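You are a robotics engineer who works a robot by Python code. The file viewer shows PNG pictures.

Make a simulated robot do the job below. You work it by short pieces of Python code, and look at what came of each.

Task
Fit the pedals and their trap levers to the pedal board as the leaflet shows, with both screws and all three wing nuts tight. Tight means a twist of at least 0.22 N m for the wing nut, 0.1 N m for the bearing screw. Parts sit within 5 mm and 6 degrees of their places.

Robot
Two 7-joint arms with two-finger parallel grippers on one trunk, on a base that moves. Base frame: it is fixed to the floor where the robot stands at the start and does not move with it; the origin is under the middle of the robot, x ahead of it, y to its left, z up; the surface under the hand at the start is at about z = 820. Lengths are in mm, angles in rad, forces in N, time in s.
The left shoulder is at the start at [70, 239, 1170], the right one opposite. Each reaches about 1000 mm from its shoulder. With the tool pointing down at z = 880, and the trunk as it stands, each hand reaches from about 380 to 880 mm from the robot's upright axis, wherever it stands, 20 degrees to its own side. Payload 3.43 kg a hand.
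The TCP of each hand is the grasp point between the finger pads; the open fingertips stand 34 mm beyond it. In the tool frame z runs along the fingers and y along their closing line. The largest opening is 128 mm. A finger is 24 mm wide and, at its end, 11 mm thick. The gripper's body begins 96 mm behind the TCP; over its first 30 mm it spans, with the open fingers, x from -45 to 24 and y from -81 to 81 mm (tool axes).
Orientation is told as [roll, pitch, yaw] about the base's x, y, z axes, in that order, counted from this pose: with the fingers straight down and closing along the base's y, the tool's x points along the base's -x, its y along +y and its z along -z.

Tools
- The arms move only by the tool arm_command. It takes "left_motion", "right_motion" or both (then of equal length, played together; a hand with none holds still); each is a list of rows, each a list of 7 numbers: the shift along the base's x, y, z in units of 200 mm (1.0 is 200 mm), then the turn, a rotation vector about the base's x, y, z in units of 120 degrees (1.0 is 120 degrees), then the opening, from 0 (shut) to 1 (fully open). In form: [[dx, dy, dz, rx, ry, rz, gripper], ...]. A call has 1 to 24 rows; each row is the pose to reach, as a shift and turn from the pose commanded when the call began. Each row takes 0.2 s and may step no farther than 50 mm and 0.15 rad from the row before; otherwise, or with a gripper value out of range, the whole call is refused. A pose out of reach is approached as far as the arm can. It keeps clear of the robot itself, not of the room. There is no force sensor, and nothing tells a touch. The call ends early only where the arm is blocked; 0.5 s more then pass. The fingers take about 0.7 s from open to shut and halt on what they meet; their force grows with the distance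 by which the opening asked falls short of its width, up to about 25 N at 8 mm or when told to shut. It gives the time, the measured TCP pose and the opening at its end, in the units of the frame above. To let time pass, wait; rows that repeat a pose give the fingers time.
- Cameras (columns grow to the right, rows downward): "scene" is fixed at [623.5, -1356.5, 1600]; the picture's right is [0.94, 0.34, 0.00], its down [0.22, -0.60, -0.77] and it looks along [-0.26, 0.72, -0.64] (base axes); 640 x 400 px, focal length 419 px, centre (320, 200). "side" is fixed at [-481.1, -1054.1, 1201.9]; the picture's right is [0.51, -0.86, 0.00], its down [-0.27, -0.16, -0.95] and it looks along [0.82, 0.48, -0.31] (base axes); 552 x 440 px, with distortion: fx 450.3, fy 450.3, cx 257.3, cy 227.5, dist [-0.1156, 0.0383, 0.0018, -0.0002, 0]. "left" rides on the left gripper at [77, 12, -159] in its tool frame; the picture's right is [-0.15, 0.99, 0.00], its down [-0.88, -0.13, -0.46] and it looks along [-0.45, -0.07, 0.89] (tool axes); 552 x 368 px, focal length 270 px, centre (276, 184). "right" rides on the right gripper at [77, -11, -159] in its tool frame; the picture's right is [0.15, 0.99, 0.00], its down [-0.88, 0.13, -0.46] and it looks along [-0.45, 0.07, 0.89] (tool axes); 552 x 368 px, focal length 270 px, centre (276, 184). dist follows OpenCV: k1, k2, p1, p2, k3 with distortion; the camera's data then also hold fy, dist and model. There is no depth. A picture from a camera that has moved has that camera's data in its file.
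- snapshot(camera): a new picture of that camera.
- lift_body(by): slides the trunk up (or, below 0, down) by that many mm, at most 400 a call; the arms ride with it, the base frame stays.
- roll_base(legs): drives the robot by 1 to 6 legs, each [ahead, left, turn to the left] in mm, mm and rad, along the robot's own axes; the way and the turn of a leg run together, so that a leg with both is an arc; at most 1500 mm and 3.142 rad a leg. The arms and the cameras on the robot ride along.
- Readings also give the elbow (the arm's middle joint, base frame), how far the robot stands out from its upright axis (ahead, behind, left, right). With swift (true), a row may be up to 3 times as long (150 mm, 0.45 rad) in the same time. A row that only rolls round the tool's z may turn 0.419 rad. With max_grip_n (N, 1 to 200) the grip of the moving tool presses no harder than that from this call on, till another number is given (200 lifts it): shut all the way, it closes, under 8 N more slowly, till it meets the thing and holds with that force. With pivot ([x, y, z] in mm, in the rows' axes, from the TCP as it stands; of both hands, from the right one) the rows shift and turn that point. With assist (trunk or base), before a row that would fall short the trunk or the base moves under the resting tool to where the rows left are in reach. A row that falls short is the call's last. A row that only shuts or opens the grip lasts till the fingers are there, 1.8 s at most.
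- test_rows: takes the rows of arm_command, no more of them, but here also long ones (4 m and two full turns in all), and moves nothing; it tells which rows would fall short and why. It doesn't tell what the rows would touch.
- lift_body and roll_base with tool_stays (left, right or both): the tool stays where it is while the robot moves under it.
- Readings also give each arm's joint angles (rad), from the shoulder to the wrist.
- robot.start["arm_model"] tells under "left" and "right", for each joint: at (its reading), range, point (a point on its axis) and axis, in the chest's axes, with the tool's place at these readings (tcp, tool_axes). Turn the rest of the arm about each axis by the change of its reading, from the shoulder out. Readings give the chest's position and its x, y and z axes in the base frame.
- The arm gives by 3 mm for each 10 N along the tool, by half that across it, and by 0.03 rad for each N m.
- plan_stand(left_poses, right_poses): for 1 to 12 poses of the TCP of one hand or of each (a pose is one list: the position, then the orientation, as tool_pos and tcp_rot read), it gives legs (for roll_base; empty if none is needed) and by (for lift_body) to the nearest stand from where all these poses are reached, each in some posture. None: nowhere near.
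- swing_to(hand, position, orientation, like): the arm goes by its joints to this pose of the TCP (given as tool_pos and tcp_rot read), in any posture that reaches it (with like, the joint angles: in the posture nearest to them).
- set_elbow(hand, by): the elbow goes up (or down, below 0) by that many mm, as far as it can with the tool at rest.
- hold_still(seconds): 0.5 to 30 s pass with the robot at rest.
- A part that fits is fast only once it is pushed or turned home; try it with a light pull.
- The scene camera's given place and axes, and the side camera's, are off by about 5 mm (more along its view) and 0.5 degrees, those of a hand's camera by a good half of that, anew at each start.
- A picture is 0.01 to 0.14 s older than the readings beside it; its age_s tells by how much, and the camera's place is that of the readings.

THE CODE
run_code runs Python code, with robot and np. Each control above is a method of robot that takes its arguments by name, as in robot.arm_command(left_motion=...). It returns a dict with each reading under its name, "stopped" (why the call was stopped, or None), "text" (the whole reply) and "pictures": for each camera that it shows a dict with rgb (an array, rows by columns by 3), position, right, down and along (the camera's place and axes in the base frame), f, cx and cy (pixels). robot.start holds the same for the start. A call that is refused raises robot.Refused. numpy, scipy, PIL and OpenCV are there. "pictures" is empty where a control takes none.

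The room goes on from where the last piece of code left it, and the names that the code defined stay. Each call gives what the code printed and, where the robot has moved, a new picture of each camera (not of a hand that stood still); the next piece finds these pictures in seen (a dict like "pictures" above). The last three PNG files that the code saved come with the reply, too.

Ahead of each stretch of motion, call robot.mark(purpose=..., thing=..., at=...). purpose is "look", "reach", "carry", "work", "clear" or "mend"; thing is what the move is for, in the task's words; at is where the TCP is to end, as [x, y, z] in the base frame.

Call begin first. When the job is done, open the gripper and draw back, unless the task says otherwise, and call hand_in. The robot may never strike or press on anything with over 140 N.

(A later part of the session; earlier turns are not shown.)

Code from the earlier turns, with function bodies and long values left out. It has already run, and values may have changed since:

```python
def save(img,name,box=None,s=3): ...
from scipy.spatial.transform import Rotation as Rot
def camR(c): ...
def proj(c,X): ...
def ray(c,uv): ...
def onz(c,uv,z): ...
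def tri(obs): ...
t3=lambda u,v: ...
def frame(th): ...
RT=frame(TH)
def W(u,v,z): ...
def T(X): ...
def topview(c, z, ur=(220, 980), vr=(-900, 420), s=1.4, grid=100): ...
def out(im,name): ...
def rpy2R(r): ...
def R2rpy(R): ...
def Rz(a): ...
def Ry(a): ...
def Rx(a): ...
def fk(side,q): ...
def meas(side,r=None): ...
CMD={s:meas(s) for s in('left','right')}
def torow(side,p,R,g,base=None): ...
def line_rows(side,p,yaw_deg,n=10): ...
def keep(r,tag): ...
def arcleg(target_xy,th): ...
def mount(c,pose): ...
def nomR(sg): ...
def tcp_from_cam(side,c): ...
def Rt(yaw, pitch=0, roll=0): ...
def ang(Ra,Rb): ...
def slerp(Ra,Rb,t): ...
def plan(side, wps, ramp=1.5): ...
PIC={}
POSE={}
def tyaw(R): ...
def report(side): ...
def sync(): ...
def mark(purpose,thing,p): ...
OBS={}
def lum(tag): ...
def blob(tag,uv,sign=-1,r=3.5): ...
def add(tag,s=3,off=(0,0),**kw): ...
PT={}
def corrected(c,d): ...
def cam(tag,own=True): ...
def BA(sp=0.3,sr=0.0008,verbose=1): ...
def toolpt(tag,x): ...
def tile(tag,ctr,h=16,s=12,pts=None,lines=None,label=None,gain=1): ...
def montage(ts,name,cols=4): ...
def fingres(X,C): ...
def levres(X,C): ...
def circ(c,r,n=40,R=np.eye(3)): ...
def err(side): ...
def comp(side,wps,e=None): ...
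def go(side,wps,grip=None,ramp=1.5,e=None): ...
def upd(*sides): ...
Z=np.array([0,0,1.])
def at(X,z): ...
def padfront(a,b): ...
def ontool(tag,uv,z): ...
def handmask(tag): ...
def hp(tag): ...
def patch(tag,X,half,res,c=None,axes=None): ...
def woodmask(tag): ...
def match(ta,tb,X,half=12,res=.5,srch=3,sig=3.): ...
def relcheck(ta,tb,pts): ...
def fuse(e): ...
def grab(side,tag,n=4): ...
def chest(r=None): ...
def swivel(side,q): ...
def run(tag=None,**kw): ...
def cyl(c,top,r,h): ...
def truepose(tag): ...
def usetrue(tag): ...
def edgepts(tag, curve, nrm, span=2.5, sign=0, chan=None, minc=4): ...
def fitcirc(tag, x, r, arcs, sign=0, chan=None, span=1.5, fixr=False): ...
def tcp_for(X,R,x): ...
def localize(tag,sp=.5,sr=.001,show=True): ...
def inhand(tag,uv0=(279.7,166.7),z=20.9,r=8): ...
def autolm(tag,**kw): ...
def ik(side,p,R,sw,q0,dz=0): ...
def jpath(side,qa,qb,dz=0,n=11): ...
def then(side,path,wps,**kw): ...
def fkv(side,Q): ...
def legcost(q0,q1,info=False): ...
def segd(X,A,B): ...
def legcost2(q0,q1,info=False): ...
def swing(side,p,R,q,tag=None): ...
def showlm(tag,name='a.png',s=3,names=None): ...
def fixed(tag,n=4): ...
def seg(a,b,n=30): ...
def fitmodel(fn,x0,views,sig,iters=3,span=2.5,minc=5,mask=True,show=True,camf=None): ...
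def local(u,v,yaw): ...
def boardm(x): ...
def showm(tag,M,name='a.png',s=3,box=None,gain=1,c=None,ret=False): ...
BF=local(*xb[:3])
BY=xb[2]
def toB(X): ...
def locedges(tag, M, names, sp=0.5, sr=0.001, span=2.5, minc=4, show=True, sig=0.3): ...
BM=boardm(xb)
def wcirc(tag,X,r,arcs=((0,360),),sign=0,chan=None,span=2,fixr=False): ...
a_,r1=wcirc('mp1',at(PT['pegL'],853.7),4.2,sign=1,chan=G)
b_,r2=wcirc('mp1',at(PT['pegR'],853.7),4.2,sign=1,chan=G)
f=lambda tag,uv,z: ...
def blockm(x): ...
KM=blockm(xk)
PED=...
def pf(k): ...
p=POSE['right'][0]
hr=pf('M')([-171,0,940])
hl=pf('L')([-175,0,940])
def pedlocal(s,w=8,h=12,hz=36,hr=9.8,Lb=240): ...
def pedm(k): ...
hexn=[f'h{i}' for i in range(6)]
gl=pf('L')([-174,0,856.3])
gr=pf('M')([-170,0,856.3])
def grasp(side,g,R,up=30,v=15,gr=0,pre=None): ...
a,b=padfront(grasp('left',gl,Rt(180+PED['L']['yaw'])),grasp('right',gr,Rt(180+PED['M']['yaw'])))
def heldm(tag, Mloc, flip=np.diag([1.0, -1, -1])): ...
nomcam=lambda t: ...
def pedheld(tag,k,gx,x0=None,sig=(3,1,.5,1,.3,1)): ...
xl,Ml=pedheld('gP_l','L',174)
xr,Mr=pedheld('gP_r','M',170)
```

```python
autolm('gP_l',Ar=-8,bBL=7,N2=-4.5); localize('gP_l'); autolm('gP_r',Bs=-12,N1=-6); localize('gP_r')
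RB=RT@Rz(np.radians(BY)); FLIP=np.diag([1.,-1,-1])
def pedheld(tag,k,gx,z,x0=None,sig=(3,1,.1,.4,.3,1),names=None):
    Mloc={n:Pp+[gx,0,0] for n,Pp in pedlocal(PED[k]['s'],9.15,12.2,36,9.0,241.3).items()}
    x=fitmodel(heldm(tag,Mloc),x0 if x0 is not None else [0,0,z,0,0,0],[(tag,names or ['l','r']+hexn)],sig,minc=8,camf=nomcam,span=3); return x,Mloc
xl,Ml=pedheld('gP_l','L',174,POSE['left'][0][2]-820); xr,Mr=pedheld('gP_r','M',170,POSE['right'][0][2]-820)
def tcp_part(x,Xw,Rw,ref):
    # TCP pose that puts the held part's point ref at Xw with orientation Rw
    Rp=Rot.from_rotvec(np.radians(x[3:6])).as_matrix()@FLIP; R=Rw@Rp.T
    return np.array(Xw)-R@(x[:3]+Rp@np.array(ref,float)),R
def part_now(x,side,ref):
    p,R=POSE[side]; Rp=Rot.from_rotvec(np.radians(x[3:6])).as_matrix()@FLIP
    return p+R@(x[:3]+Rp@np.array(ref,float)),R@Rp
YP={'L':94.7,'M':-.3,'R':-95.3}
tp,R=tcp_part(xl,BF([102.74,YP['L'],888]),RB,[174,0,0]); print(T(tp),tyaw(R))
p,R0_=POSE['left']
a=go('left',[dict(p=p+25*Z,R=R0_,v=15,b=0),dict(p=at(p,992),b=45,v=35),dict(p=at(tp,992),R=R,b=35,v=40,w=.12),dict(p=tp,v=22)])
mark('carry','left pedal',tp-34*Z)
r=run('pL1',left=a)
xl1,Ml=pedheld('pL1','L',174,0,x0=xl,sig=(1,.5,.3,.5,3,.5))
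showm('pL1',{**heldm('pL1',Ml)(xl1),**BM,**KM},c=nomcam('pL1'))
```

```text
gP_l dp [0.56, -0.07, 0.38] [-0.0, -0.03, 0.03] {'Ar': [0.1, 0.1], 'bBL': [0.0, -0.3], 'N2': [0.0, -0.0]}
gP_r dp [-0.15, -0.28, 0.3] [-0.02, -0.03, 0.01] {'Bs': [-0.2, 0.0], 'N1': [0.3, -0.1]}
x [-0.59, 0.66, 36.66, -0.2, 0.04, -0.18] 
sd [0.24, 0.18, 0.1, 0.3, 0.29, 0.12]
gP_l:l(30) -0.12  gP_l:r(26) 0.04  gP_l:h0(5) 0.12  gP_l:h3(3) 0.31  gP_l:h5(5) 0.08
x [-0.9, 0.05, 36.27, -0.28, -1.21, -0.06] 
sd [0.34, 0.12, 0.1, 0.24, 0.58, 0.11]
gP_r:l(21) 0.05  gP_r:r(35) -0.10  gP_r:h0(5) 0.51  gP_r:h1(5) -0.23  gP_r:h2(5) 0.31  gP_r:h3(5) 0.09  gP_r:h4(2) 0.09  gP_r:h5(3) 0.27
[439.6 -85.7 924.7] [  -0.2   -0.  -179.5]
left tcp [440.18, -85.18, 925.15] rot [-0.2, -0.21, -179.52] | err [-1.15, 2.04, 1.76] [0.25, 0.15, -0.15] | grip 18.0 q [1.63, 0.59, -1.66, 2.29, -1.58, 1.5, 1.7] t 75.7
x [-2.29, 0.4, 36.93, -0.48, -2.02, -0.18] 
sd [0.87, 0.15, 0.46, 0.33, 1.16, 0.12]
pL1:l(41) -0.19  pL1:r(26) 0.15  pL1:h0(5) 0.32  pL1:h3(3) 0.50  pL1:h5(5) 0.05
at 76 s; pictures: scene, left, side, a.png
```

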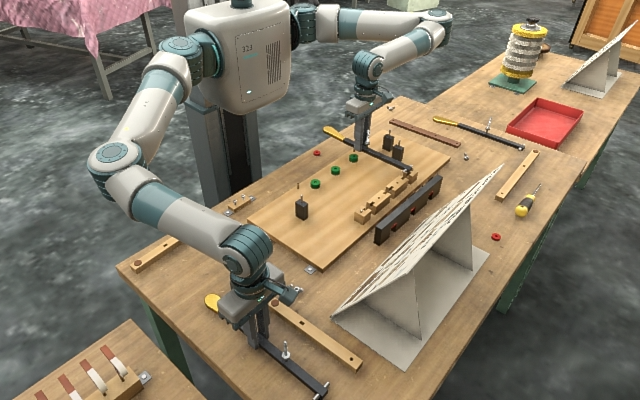

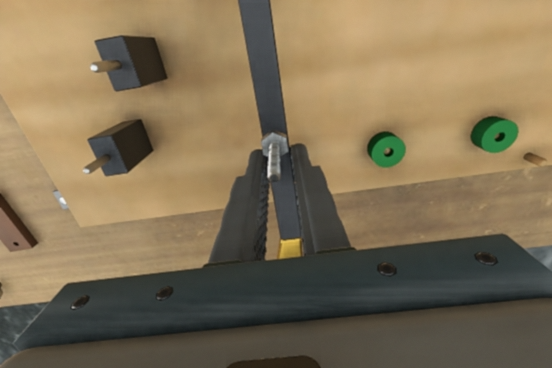

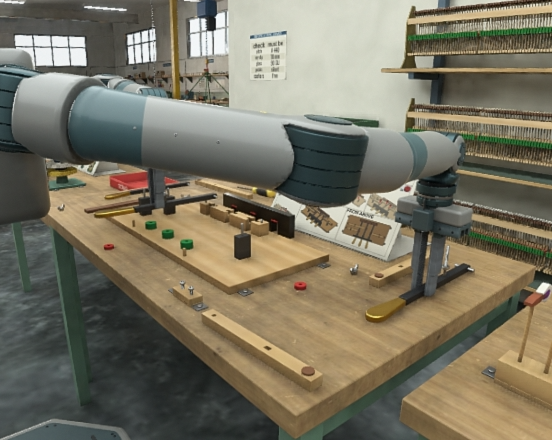

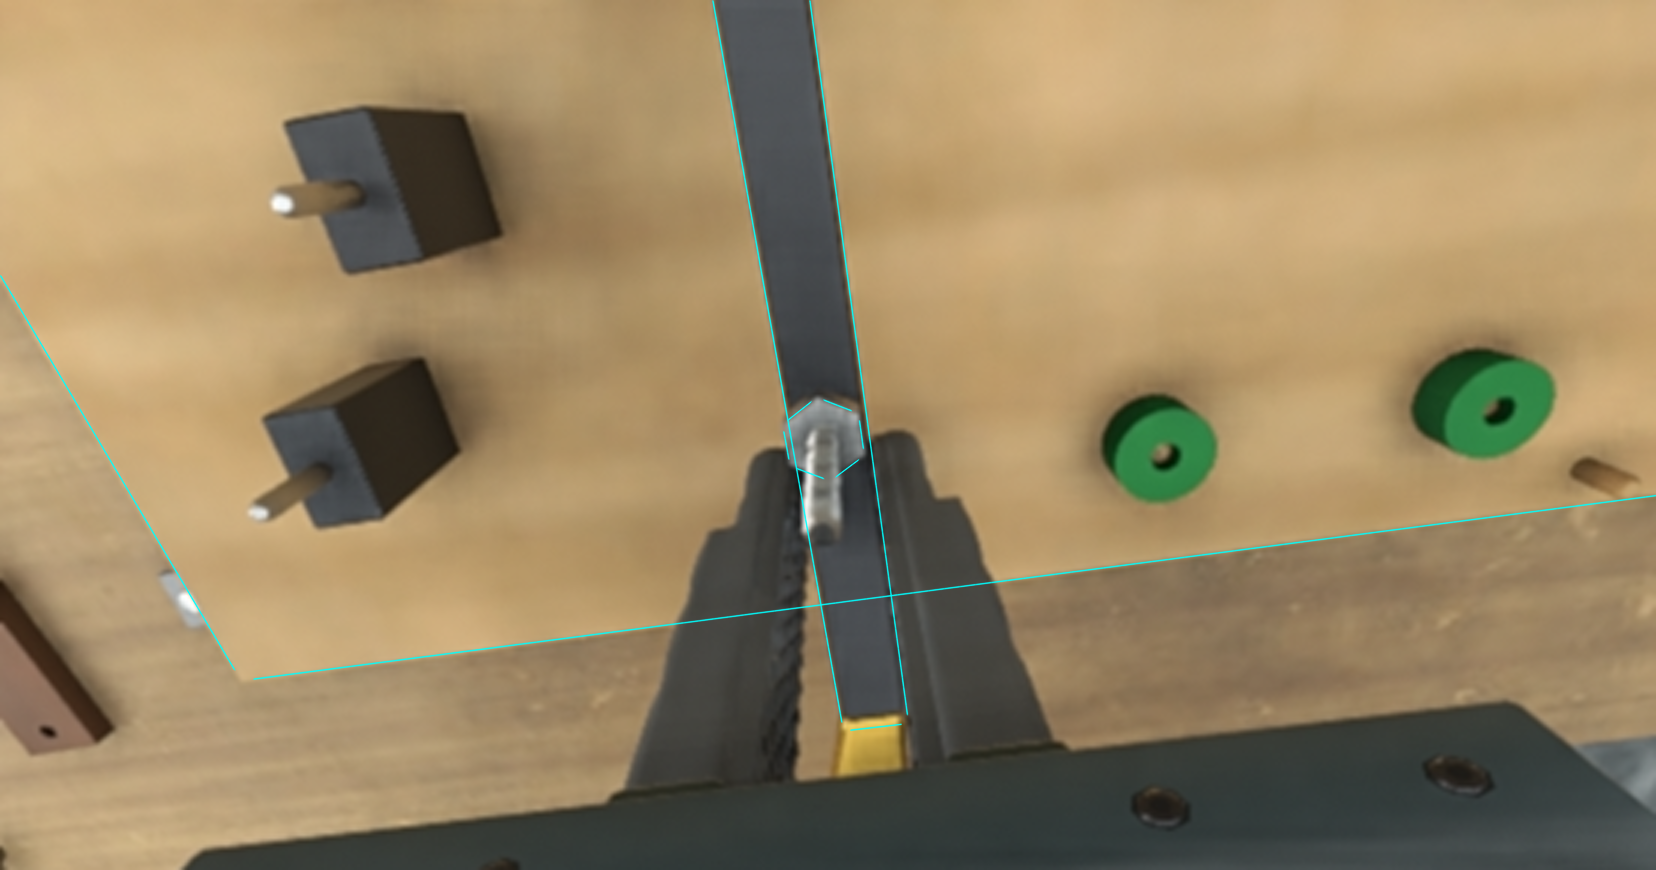

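```python
GBP={'GM':BF([-92.2,-.4,853.7]),'GR':b_.copy(),'GL':a_.copy()}
PT.update(GBP)
G=PIC['pL1']['pic']['rgb'][...,1].astype('f')
def holeobs(tag,n,r=4.3,chan=None):
    X,rr=wcirc(tag,PT[n],r,sign=1,chan=PIC[tag]['pic']['rgb'][...,1].astype('f') if chan is None else chan); OBS[tag,n]=(proj(cam(tag),X)[0],.2)
holeobs('pL1','GM'); holeobs('pL1','GR'); add('pL1',pinLB=(282,204),pinLF=(259,513),cap3=(47,732,-3.5))
locedges('pL1',BM,['front','left'])
X,Rw=part_now(xl,'left',[174,0,6]); print('axle',toB(X),np.degrees(Rot.from_matrix(RB.T@Rw).as_rotvec()))
def pedfull(k,gx):
    M={n:Pp+[gx,0,0] for n,Pp in pedlocal(PED[k]['s'],9.15,12.2,36,9.0,241.3).items()}
    M['axle']=seg([gx,-21,6],[gx,21,6],5); M['stud']=seg([gx-PED[k]['s'],0,12],[gx-PED[k]['s'],0,77],5); M['end']=seg([gx+9,-9,12],[gx+9,9,12],3)
    return M
def partworld(x,side,Mloc):
    X,Rw=part_now(x,side,[0,0,0]); return {n:X+Pp@Rw.T for n,Pp in Mloc.items()}
fixed('scene3')
montage([tile('gP_l',(277,162),30,10),tile('pL1',(277,162),30,10),tile('gP_l',(290,240),15,20),tile('pL1',(290,240),15,20)],'a.png',2)
showm('scene3',{**partworld(xl,'left',pedfull('L',174)),**KM},'b.png',s=12,box=(315,115,435,200))
```

```text
pL1 dp [0.8, -0.2, -0.15] [0.03, 0.04, -0.04] front(58)0.17 left(29)0.08 {'GM': [-0.1, 0.5], 'GR': [0.1, -0.2], 'pinLB': [0.7, 0.3], 'pinLF': [0.2, -0.4], 'cap3': [-0.6, 0.3]}
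axle [103.3  94.1 894. ] [ 0.   0.2 -0.1]
at 76 s; pictures: a.png, b.png
```

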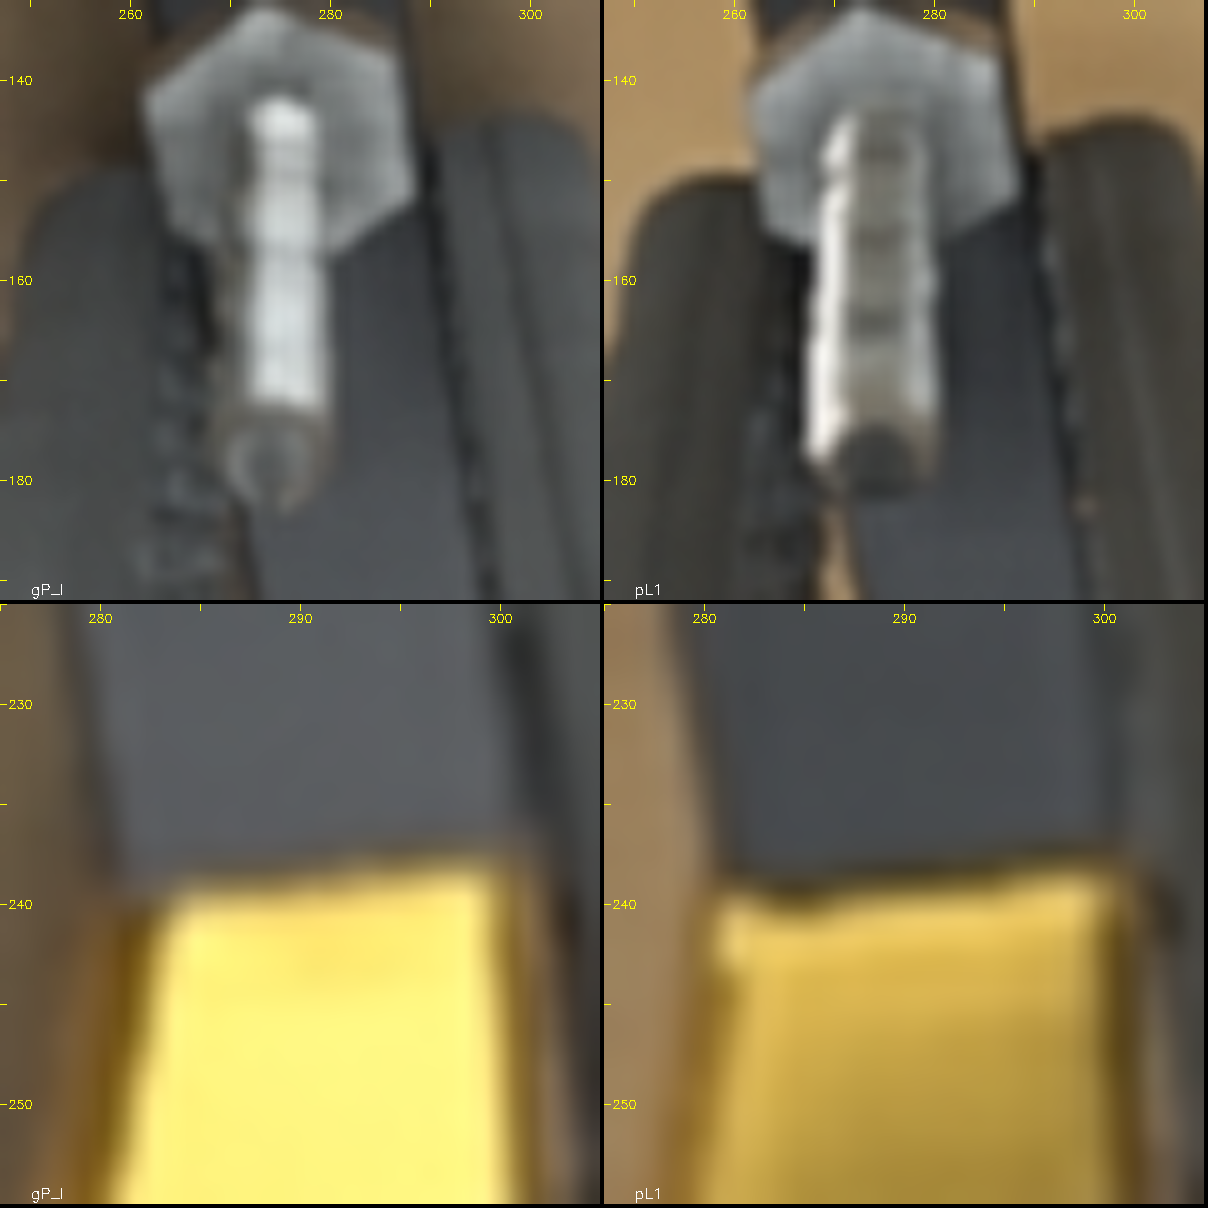

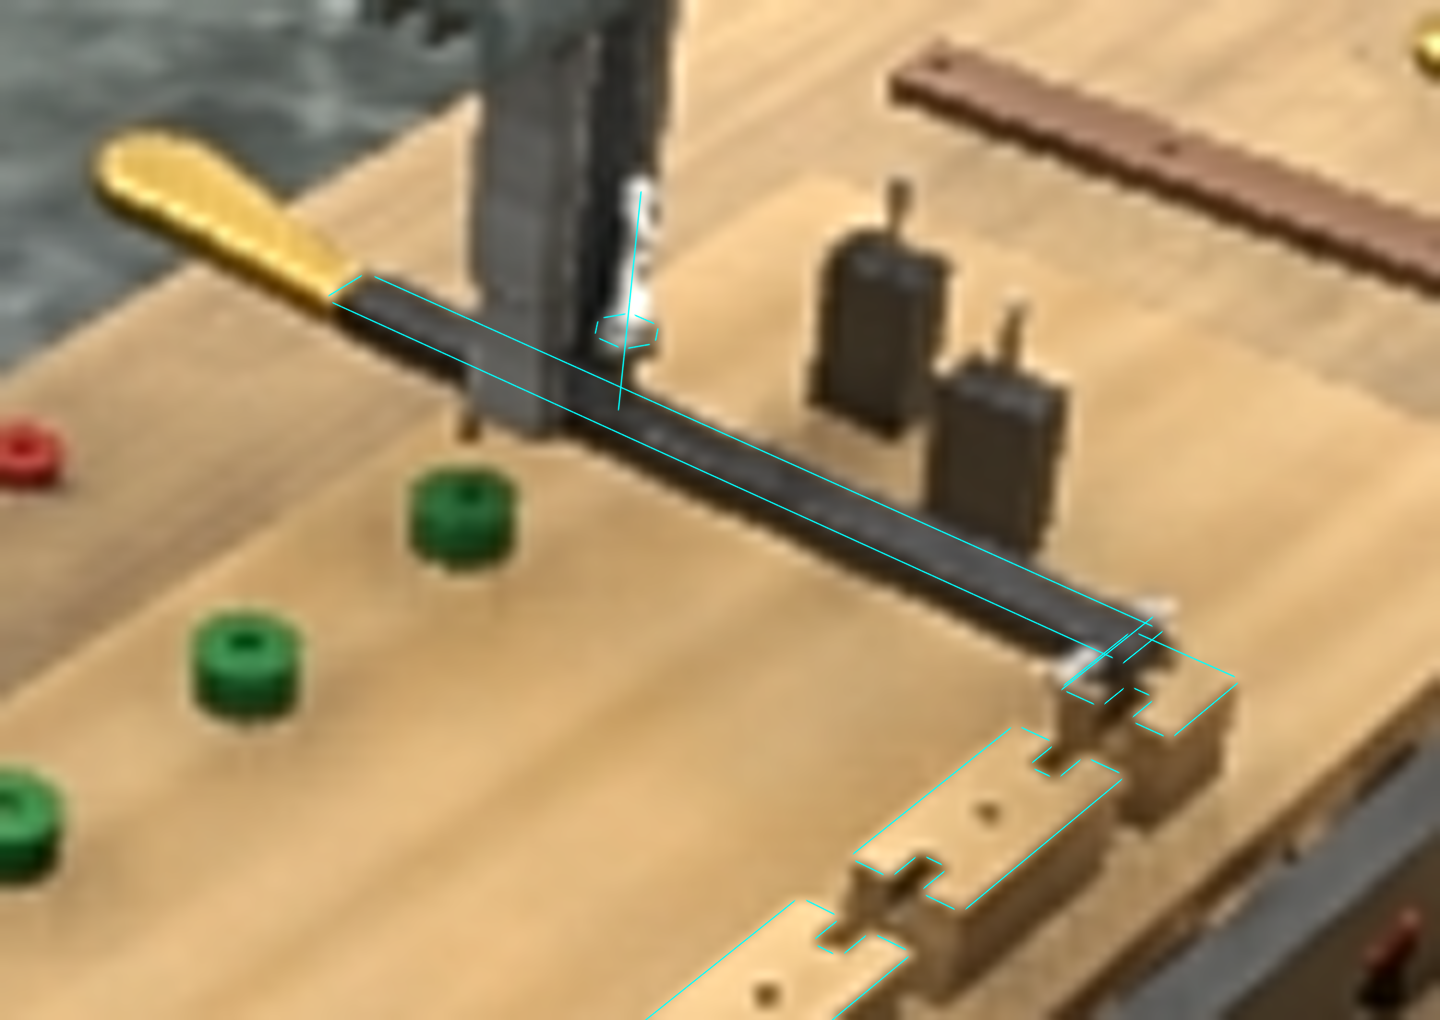

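```python
xl[1]=.5
tp,R=tcp_part(xl,BF([102.74,YP['L'],853.7]),RB,[174,0,0])
mark('carry','left pedal',tp)
r=run('pL2',left=go('left',[dict(p=tp+22*Z,R=R,v=10,b=0),dict(p=tp,v=6)]))
holeobs('pL2','GM'); holeobs('pL2','GR'); locedges('pL2',BM,['front','left'])
X,Rw=part_now(xl,'left',[174,0,6]); print('axle',toB(X),np.degrees(Rot.from_matrix(RB.T@Rw).as_rotvec())); report('left')
fixed('scene3')
montage([tile('pL1',(277,162),30,10),tile('pL2',(277,162),30,10)],'a.png',2)
showm('scene3',{k:v for k,v in partworld(xl,'left',pedfull('L',174)).items() if k in('l','r','stud')},'b.png',s=12,box=(315,115,435,200))
```

```text
left tcp [438.95, -86.04, 890.31] rot [-0.07, 0.12, -179.57] | err [-1.68, 1.12, 1.79] [0.14, 0.02, -0.33] | grip 18.0 q [1.58, 0.59, -1.71, 2.29, -1.66, 1.47, 1.72] t 77.5
pL2 dp [-0.0, -0.16, -0.18] [-0.0, 0.01, 0.03] front(52)0.07 left(18)-0.00 {'GM': [0.1, 0.6], 'GR': [-0.1, -0.3]}
axle [102.5  94.1 860.2] [-0.1 -0.2 -0.1]
left tcp [439.19, -86.03, 890.39] rot [-0.1, 0.13, -179.56] | err [-1.44, 1.14, 1.88] [0.16, 0.01, -0.31] | grip 18.0 q [1.58, 0.59, -1.71, 2.29, -1.66, 1.47, 1.72] t 77.5
at 78 s; pictures: scene, left, side, a.png, b.png
```

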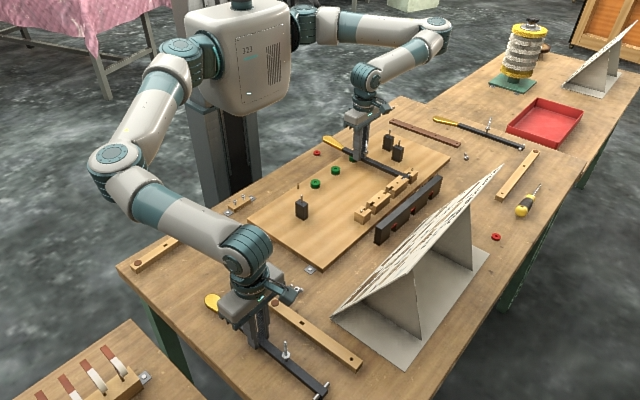

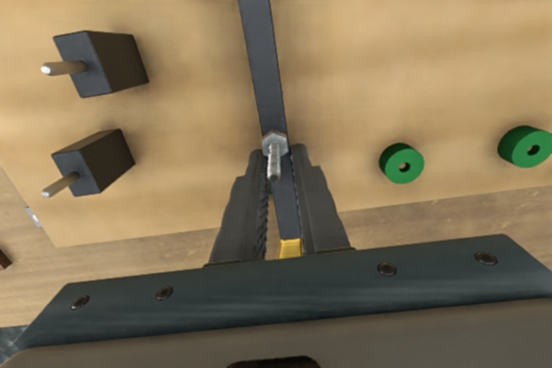

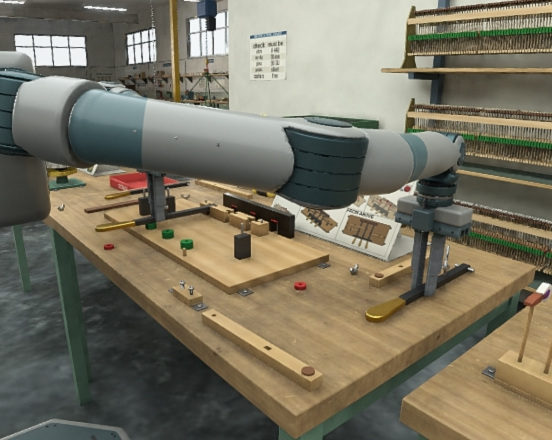

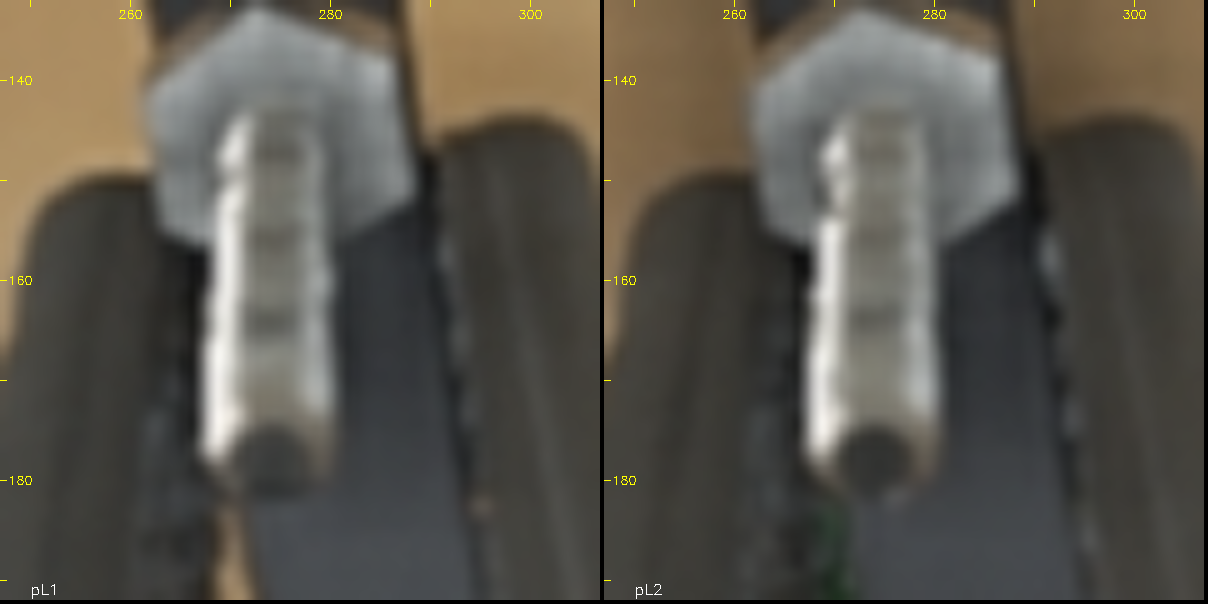

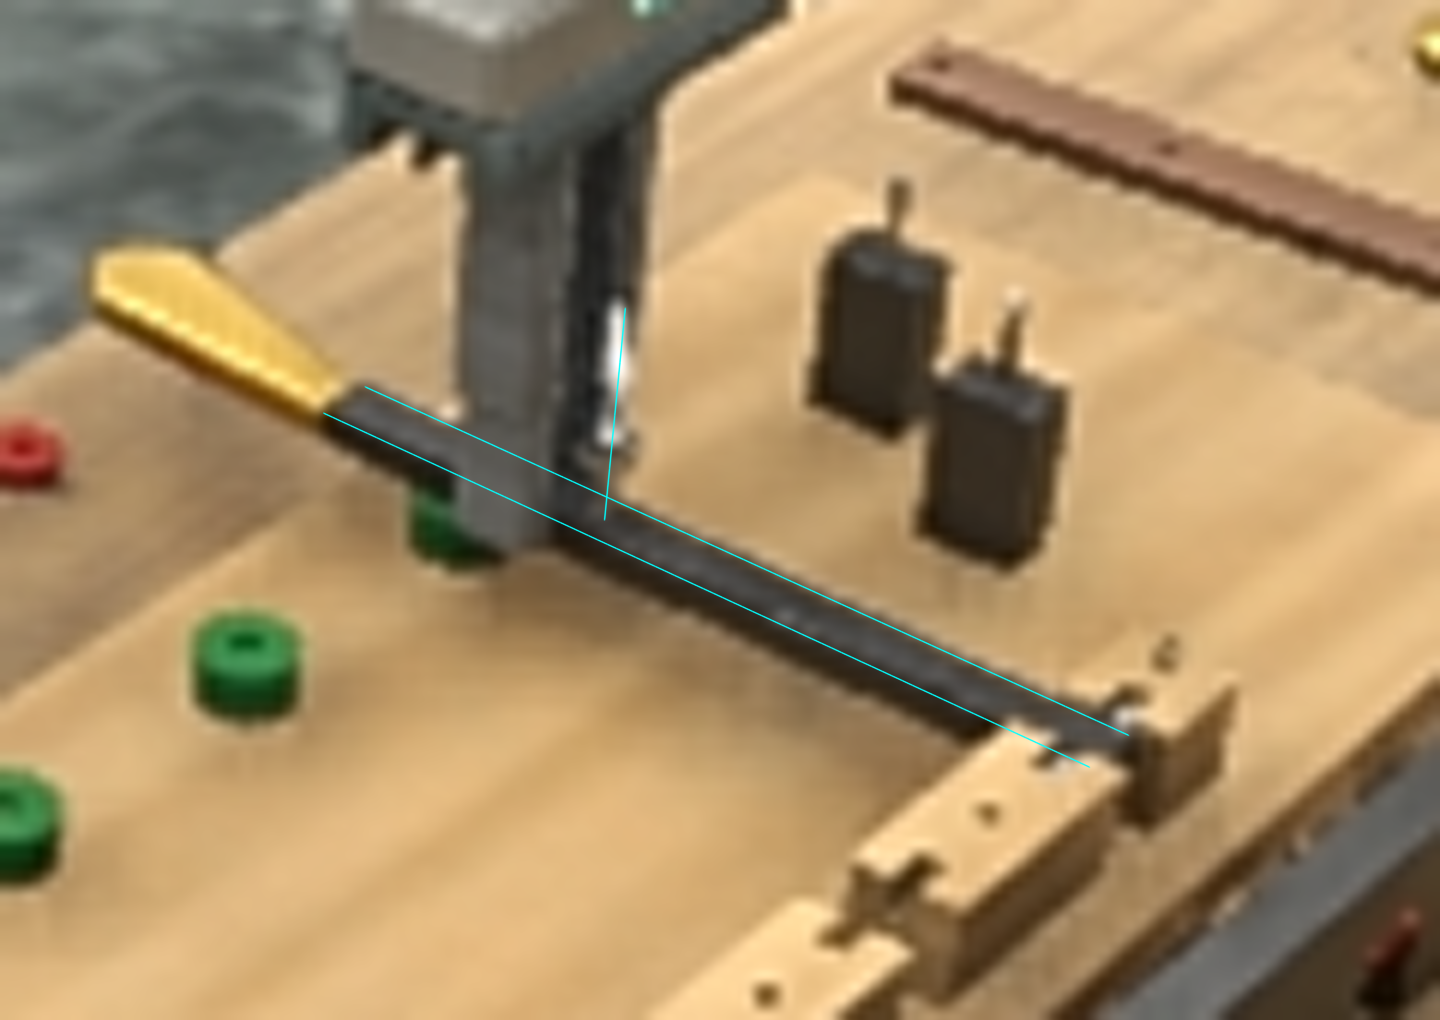

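```python
PED['R'].update(u=790.5,v=394,yaw=1.8)
p=POSE['left'][0]; hl=pf('R')([-170,0,945])
a=go('left',[],grip=44)
a=then('left',a,[dict(p=at(p,1000),b=35),dict(p=at(hl,1000),b=35),dict(p=hl,R=Rt(181.8),v=25)])
xr[4]=0; xr[0]=-.6
tp,R=tcp_part(xr,BF([102.74,YP['M'],888]),RB,[170,0,0]); print(T(tp),tyaw(R))
p,R0_=POSE['right']
b=go('right',[dict(p=p+20*Z,R=R0_,v=15,b=0),dict(p=at(p,985),b=70,v=40),dict(p=W(510,-650,990),b=70,v=45),dict(p=at(tp,990),R=R,b=35,v=45),dict(p=tp,v=25)])
print(len(a),len(b))
mark('carry','middle pedal',tp-34*Z)
r=run('pM1',left=a,right=b)
save(PIC['pM1_l']['pic']['rgb'],'a.png',(0,0,552,290),3)
showm('pM1_r',{**heldm('pM1_r',Mr)(xr),**BM},'b.png',c=nomcam('pM1_r'))
```

```text
[ 444.7 -181.3  924.3] [  -0.3   -0.  -179.3]
18 22
left tcp [622.15, 388.35, 943.94] rot [0.39, 0.01, -177.98] | err [0.13, 0.82, 0.82] [-0.23, -0.01, -0.09] | grip 43.5 q [1.66, 1.15, -1.65, 1.32, -1.53, 1.57, 0.22] t 83.3
right tcp [445.35, -181.35, 924.39] rot [0.02, 0.2, -179.32] | err [1.79, 0.31, -0.56] [-0.09, 0.01, 0.11] | grip 18.0 q [1.48, 0.26, -1.48, 2.09, -1.62, 1.67, 1.82] t 83.3
at 83 s; pictures: scene, right, left, side, a.png, b.png
```

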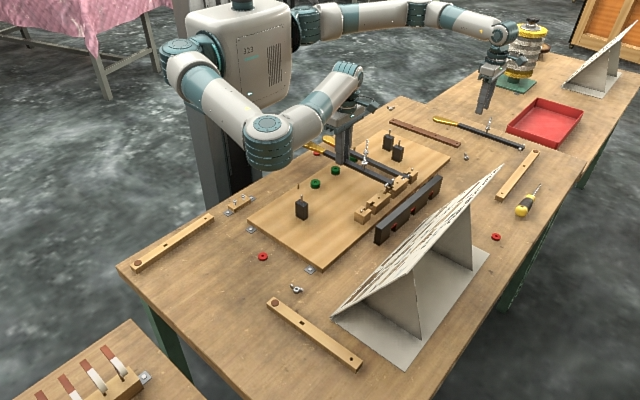

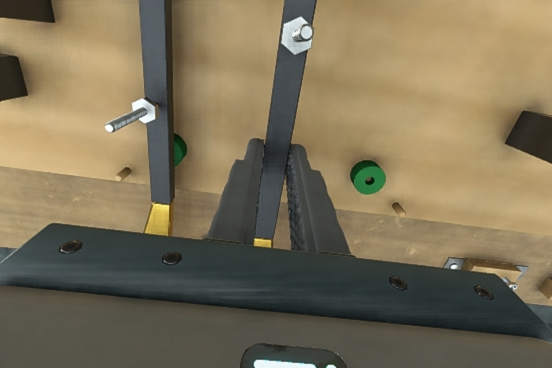

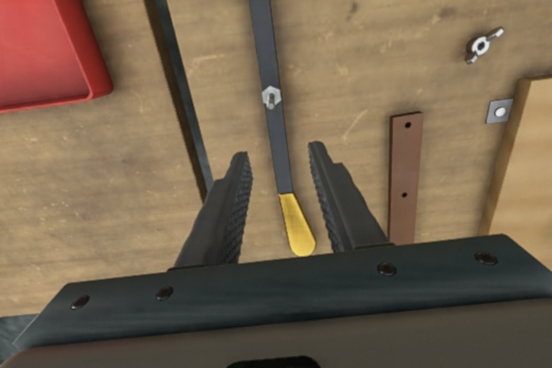

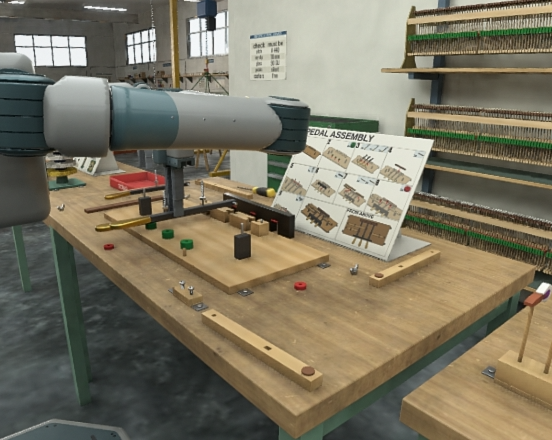

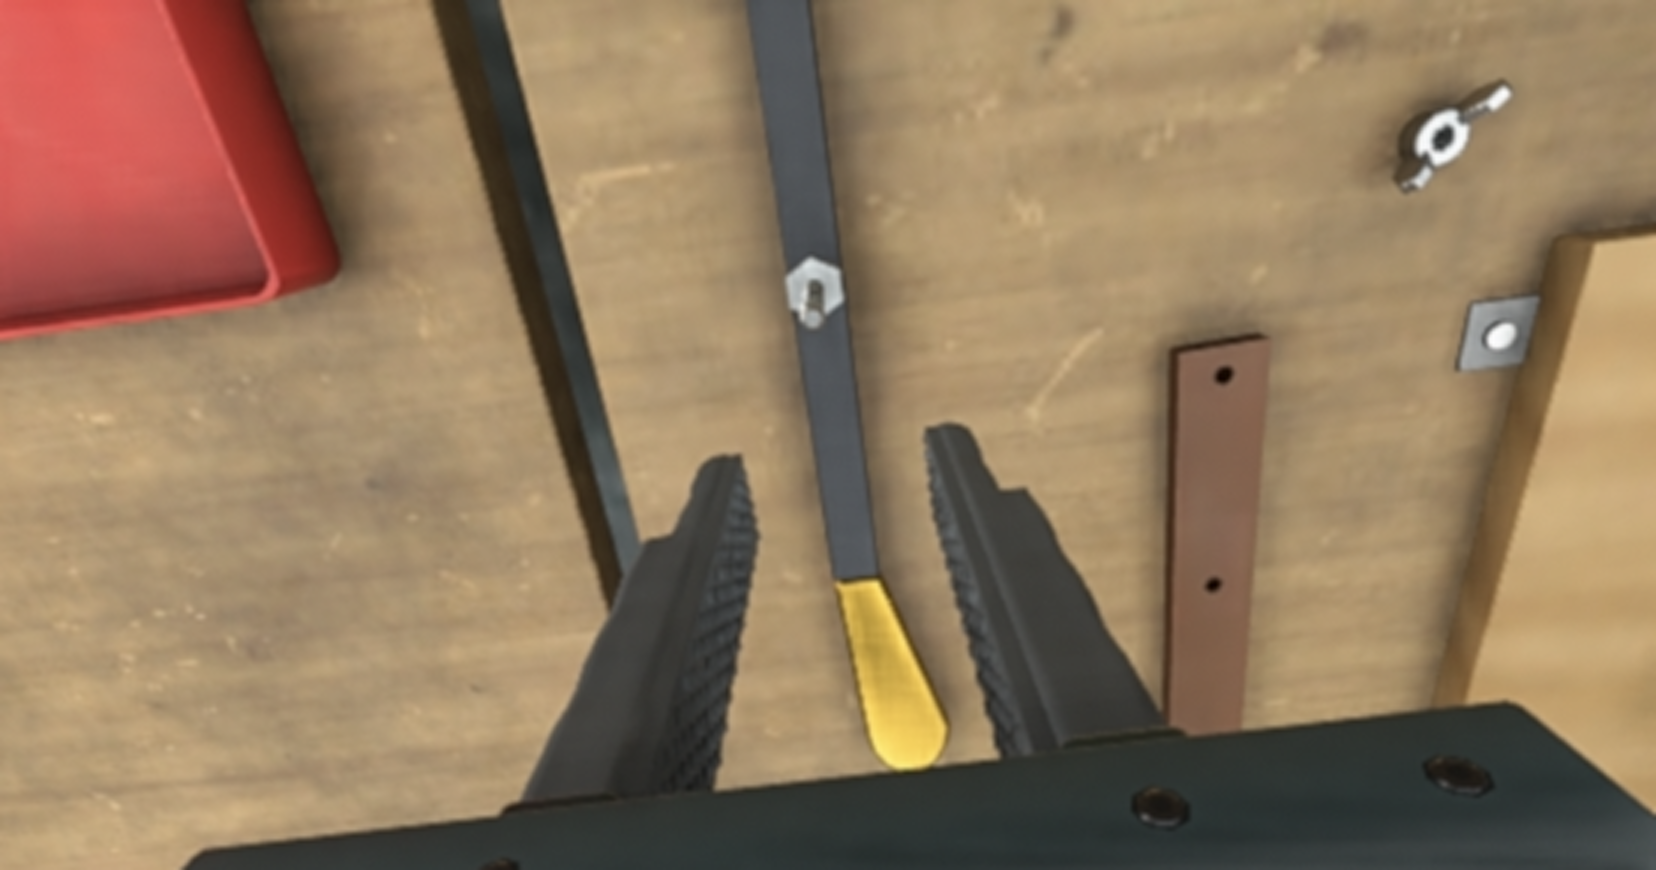

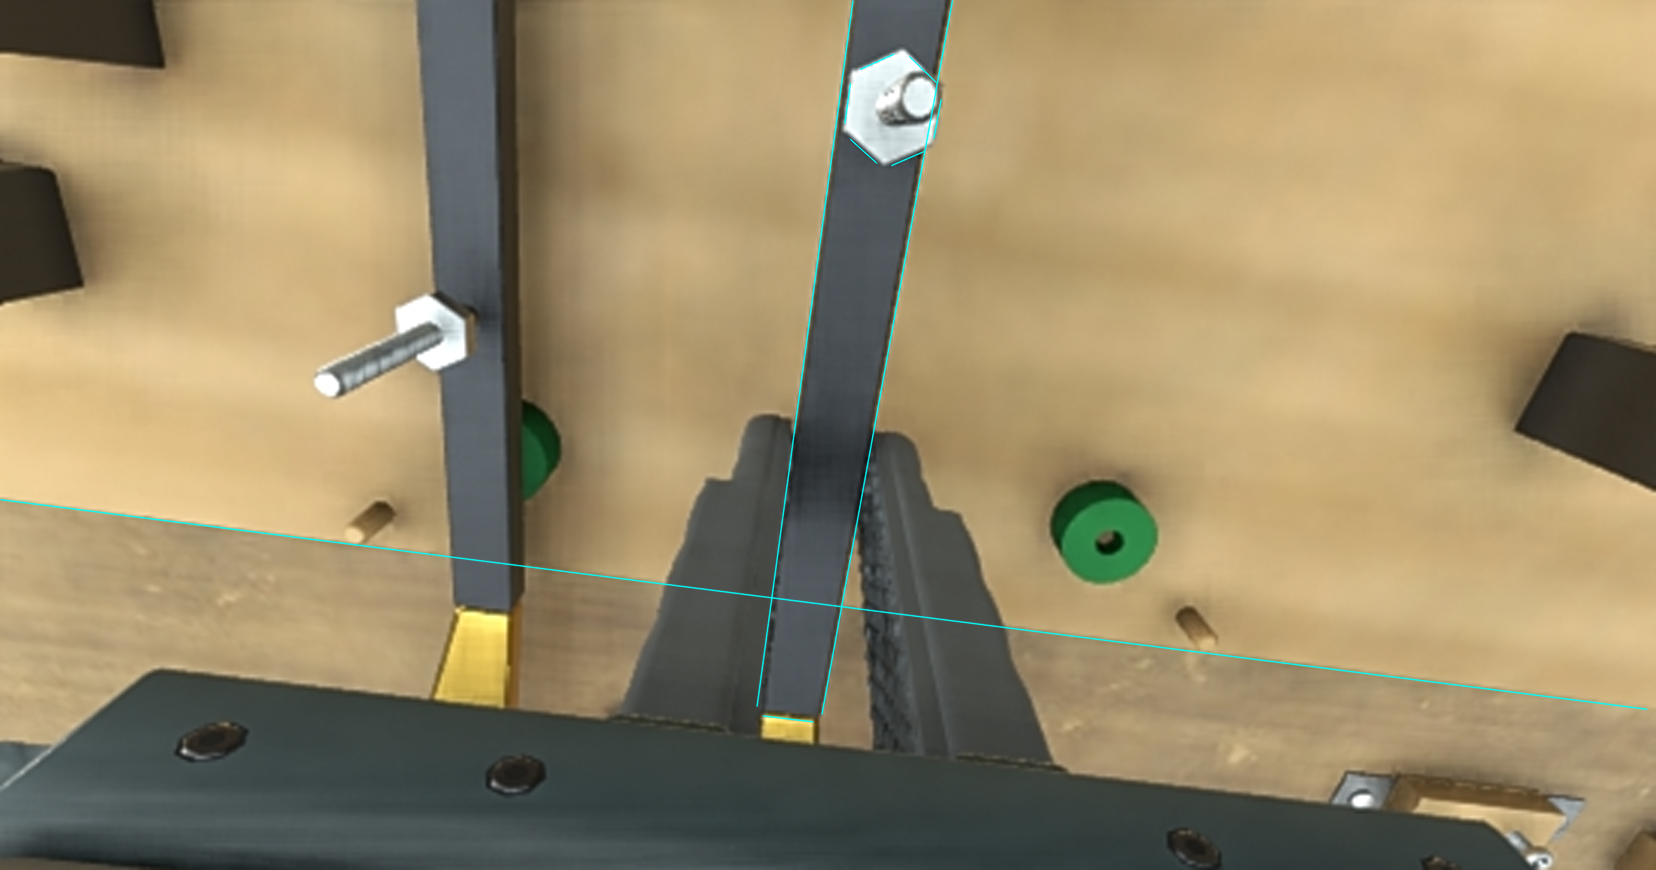

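```python
holeobs('pM1_r','GR'); autolm('pM1_r',hb2=5); locedges('pM1_r',BM,['front'])
xr1,Mr=pedheld('pM1_r','M',170,0,x0=xr,sig=(1,.5,.1,.3,.1,.5))
X,Rw=part_now(xr1,'right',[170,0,6]); print('axle',toB(X),np.degrees(Rot.from_matrix(RB.T@Rw).as_rotvec()))
print('left stud collar',toB(onz(cam('pM1_r'),t3(432,331),889.7)),'top',toB(onz(cam('pM1_r'),t3(327,383),930.7)))
autolm('pM1_l',N2=-5,bBL=7,cap0=-4.5,cap1=-4); localize('pM1_l')
d=PED['R']; x=fitmodel(pedm('R'),[d['u'],d['v'],d['yaw'],9.3,12.2,36,9.0,241.3],[('pM1_l',['l','r','joint']+hexn)],[3,3,1,.3,.1,.1,.2,1],minc=10); d.update(u=x[0],v=x[1],yaw=x[2],x=x)
fixed('side3'); fixed('scene3')
Mw=partworld(xr1,'right',pedfull('M',170))
montage([showm('side3',{**Mw,**KM},s=10,box=(120,175,270,240),ret=1),showm('scene3',{**Mw},s=10,box=(290,135,440,200),ret=1)],'a.png',1)
```

```text
pM1_r dp [0.36, 0.54, -0.0] [0.02, -0.01, -0.04] front(69)-0.01 {'GR': [0.2, 0.1], 'hb2': [-0.3, -0.0]}
x [-0.28, 0.06, 36.36, -0.49, -0.25, -0.06] 
sd [0.21, 0.12, 0.16, 0.23, 0.35, 0.1]
pM1_r:l(25) -0.26  pM1_r:r(36) 0.22  pM1_r:h0(5) 0.76  pM1_r:h1(5) 0.05  pM1_r:h2(5) 0.51  pM1_r:h3(5) 0.19  pM1_r:h4(4) 0.76  pM1_r:h5(3) 0.18
axle [103.3  -1.  894.1] [-0.5  0.1 -0. ]
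left stud collar [-46.2  94.8 889.7] top [-47.6  97.  930.7]
pM1_l dp [-0.26, 0.56, 0.54] [0.06, 0.04, 0.0] {'N2': [-0.2, -0.1], 'bBL': [-0.3, 0.2], 'cap0': [0.2, 0.0], 'cap1': [0.1, 0.1]}
x [790.56, 393.03, 1.19, 9.32, 12.2, 36.0, 9.07, 241.57] 
sd [0.1, 0.27, 0.11, 0.1, 0.1, 0.1, 0.07, 0.26]
pM1_l:l(56) -0.06  pM1_l:r(53) -0.11  pM1_l:joint(5) -0.01  pM1_l:h0(5) -0.00  pM1_l:h1(5) -0.11  pM1_l:h2(2) 0.01  pM1_l:h3(5) 0.12  pM1_l:h4(5) 0.07  pM1_l:h5(5) 0.04
at 83 s; pictures: a.png
```

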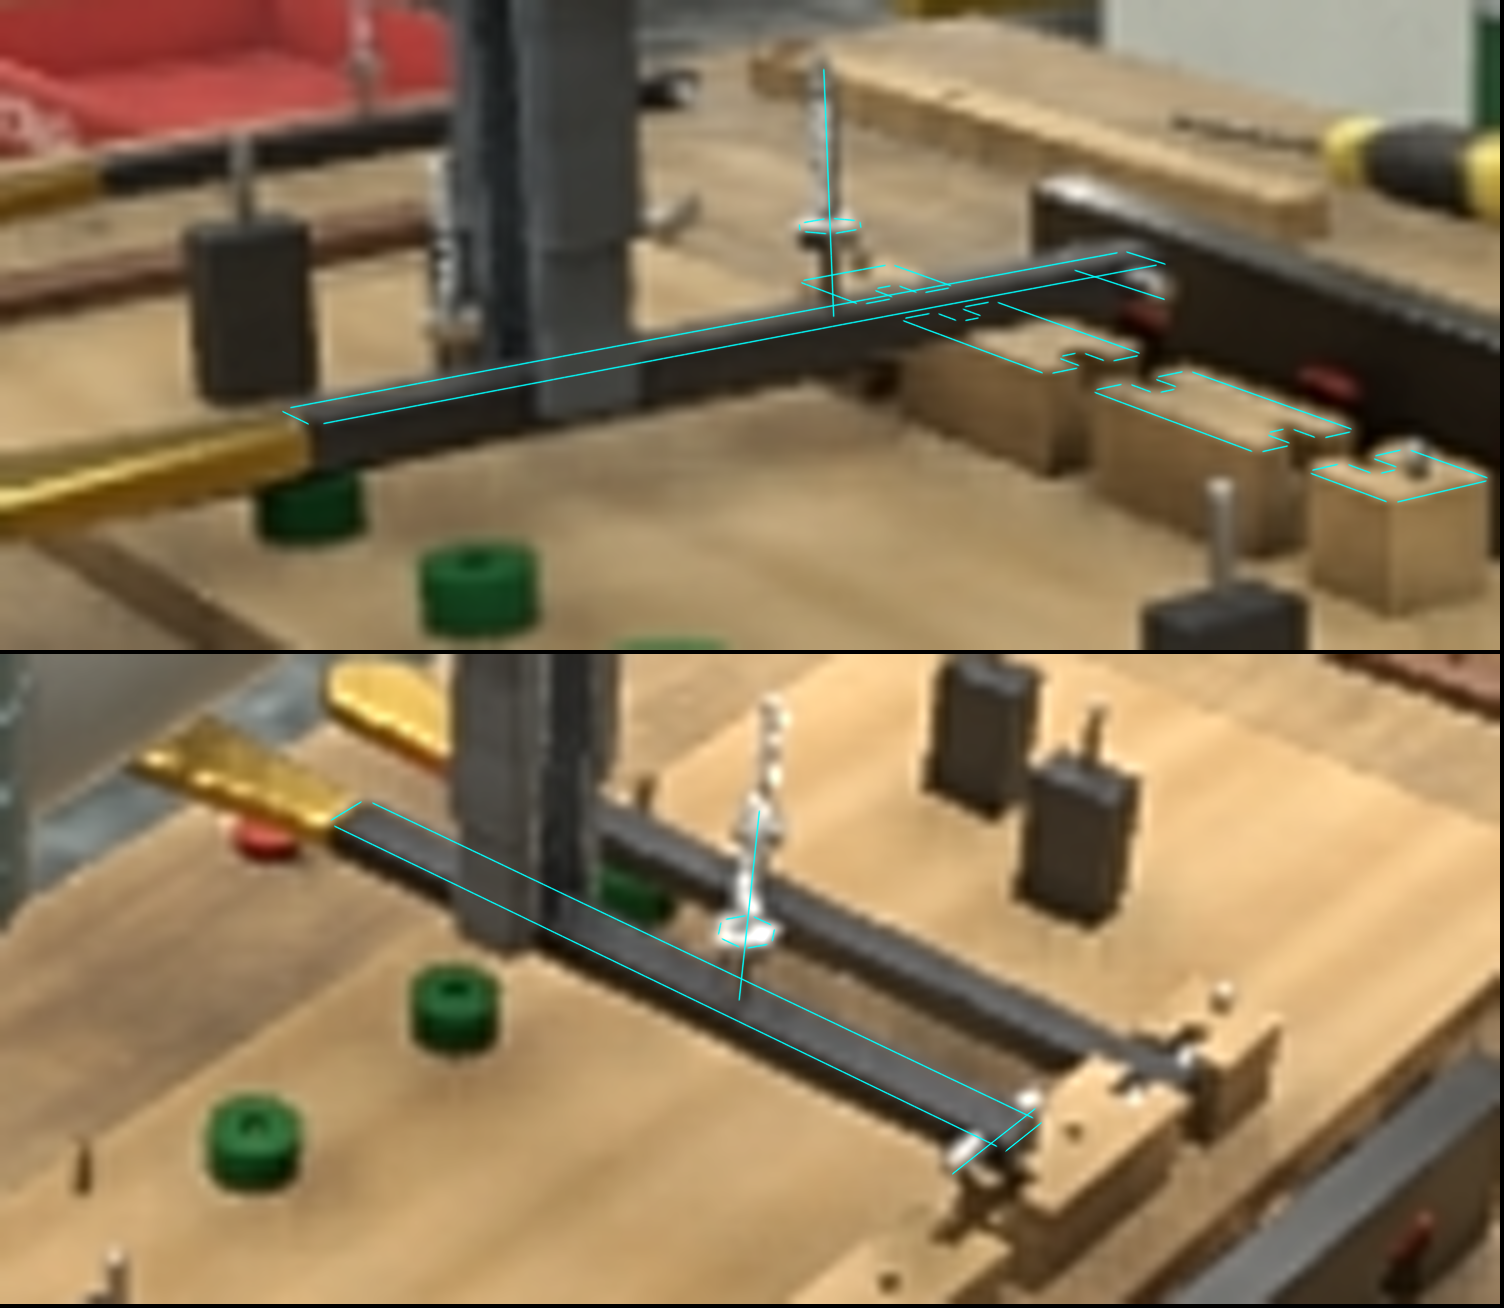

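```python
xr1[3]=-.3; xr1[4]=0
tp,R=tcp_part(xr1,BF([102.74,YP['M'],853.9]),RB,[170,0,0])
b=go('right',[dict(p=tp+22*Z,R=R,v=10,b=0),dict(p=tp,v=6)])
gl=pf('R')([-170,0,856.3]); a=grasp('left',gl,Rt(180+PED['R']['yaw']))
mark('carry','middle pedal',tp)
r=run('pM2',left=a,right=b)
holeobs('pM2_r','GR'); locedges('pM2_r',BM,['front'])
X,Rw=part_now(xr1,'right',[170,0,6]); print('axle',toB(X),np.degrees(Rot.from_matrix(RB.T@Rw).as_rotvec())); report('right')
autolm('pM2_l',N2=-7,bBL=9,cap0=-6,cap1=-5); localize('pM2_l')
xl,Ml=pedheld('pM2_l','R',170,POSE['left'][0][2]-820,sig=(3,1,.1,.3,.1,1))
fixed('side3'); fixed('scene3')
Mw={k:v for k,v in partworld(xr1,'right',pedfull('M',170)).items() if k in('l','r','stud')}
montage([showm('side3',{**Mw},s=10,box=(120,175,270,240),ret=1),showm('scene3',{**Mw},s=10,box=(290,140,440,205),ret=1)],'a.png',1)
showm('pM2_l',heldm('pM2_l',Ml)(xl),'b.png',s=4,box=(200,0,350,260),c=nomcam('pM2_l'))
```

```text
left tcp [620.07, 390.52, 856.44] rot [-0.28, 0.09, -178.75] | err [-1.26, 2.31, 0.81] [0.1, -0.03, -0.04] | grip 17.5 q [1.51, 1.14, -1.67, 1.32, -1.57, 1.41, 0.21] t 85.6
right tcp [444.91, -180.64, 890.91] rot [-0.19, -0.12, -179.34] | err [1.8, 0.49, 0.37] [-0.23, 0.15, 0.08] | grip 18.0 q [1.43, 0.26, -1.52, 2.08, -1.69, 1.64, 1.8] t 85.6
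pM2_r dp [-0.04, 0.1, 0.03] [0.01, -0.0, -0.02] front(55)0.07 {'GR': [-0.0, 0.1]}
axle [103.    0.2 860.2] [-0.1  0.1 -0. ]
right tcp [444.78, -180.62, 890.94] rot [-0.18, -0.12, -179.36] | err [1.67, 0.51, 0.39] [-0.24, 0.15, 0.06] | grip 18.0 q [1.43, 0.26, -1.52, 2.08, -1.69, 1.64, 1.8] t 85.6
lost bBL
pM2_l dp [0.0, 0.32, -0.57] [0.12, -0.02, 0.07] {'N2': [-0.8, -0.7], 'cap0': [1.3, 0.2], 'cap1': [0.0, 0.8]}
x [1.04, 0.26, 37.28, -0.16, -0.01, 0.06] 
sd [0.1, 0.13, 0.1, 0.19, 0.1, 0.09]
pM2_l:l(33) -0.05  pM2_l:r(20) -0.02  pM2_l:h0(5) 0.14  pM2_l:h1(5) -0.05  pM2_l:h2(3) 0.25  pM2_l:h3(5) 0.23  pM2_l:h4(5) 0.05  pM2_l:h5(5) 0.15
at 86 s; pictures: scene, right, left, side, a.png, b.png
```

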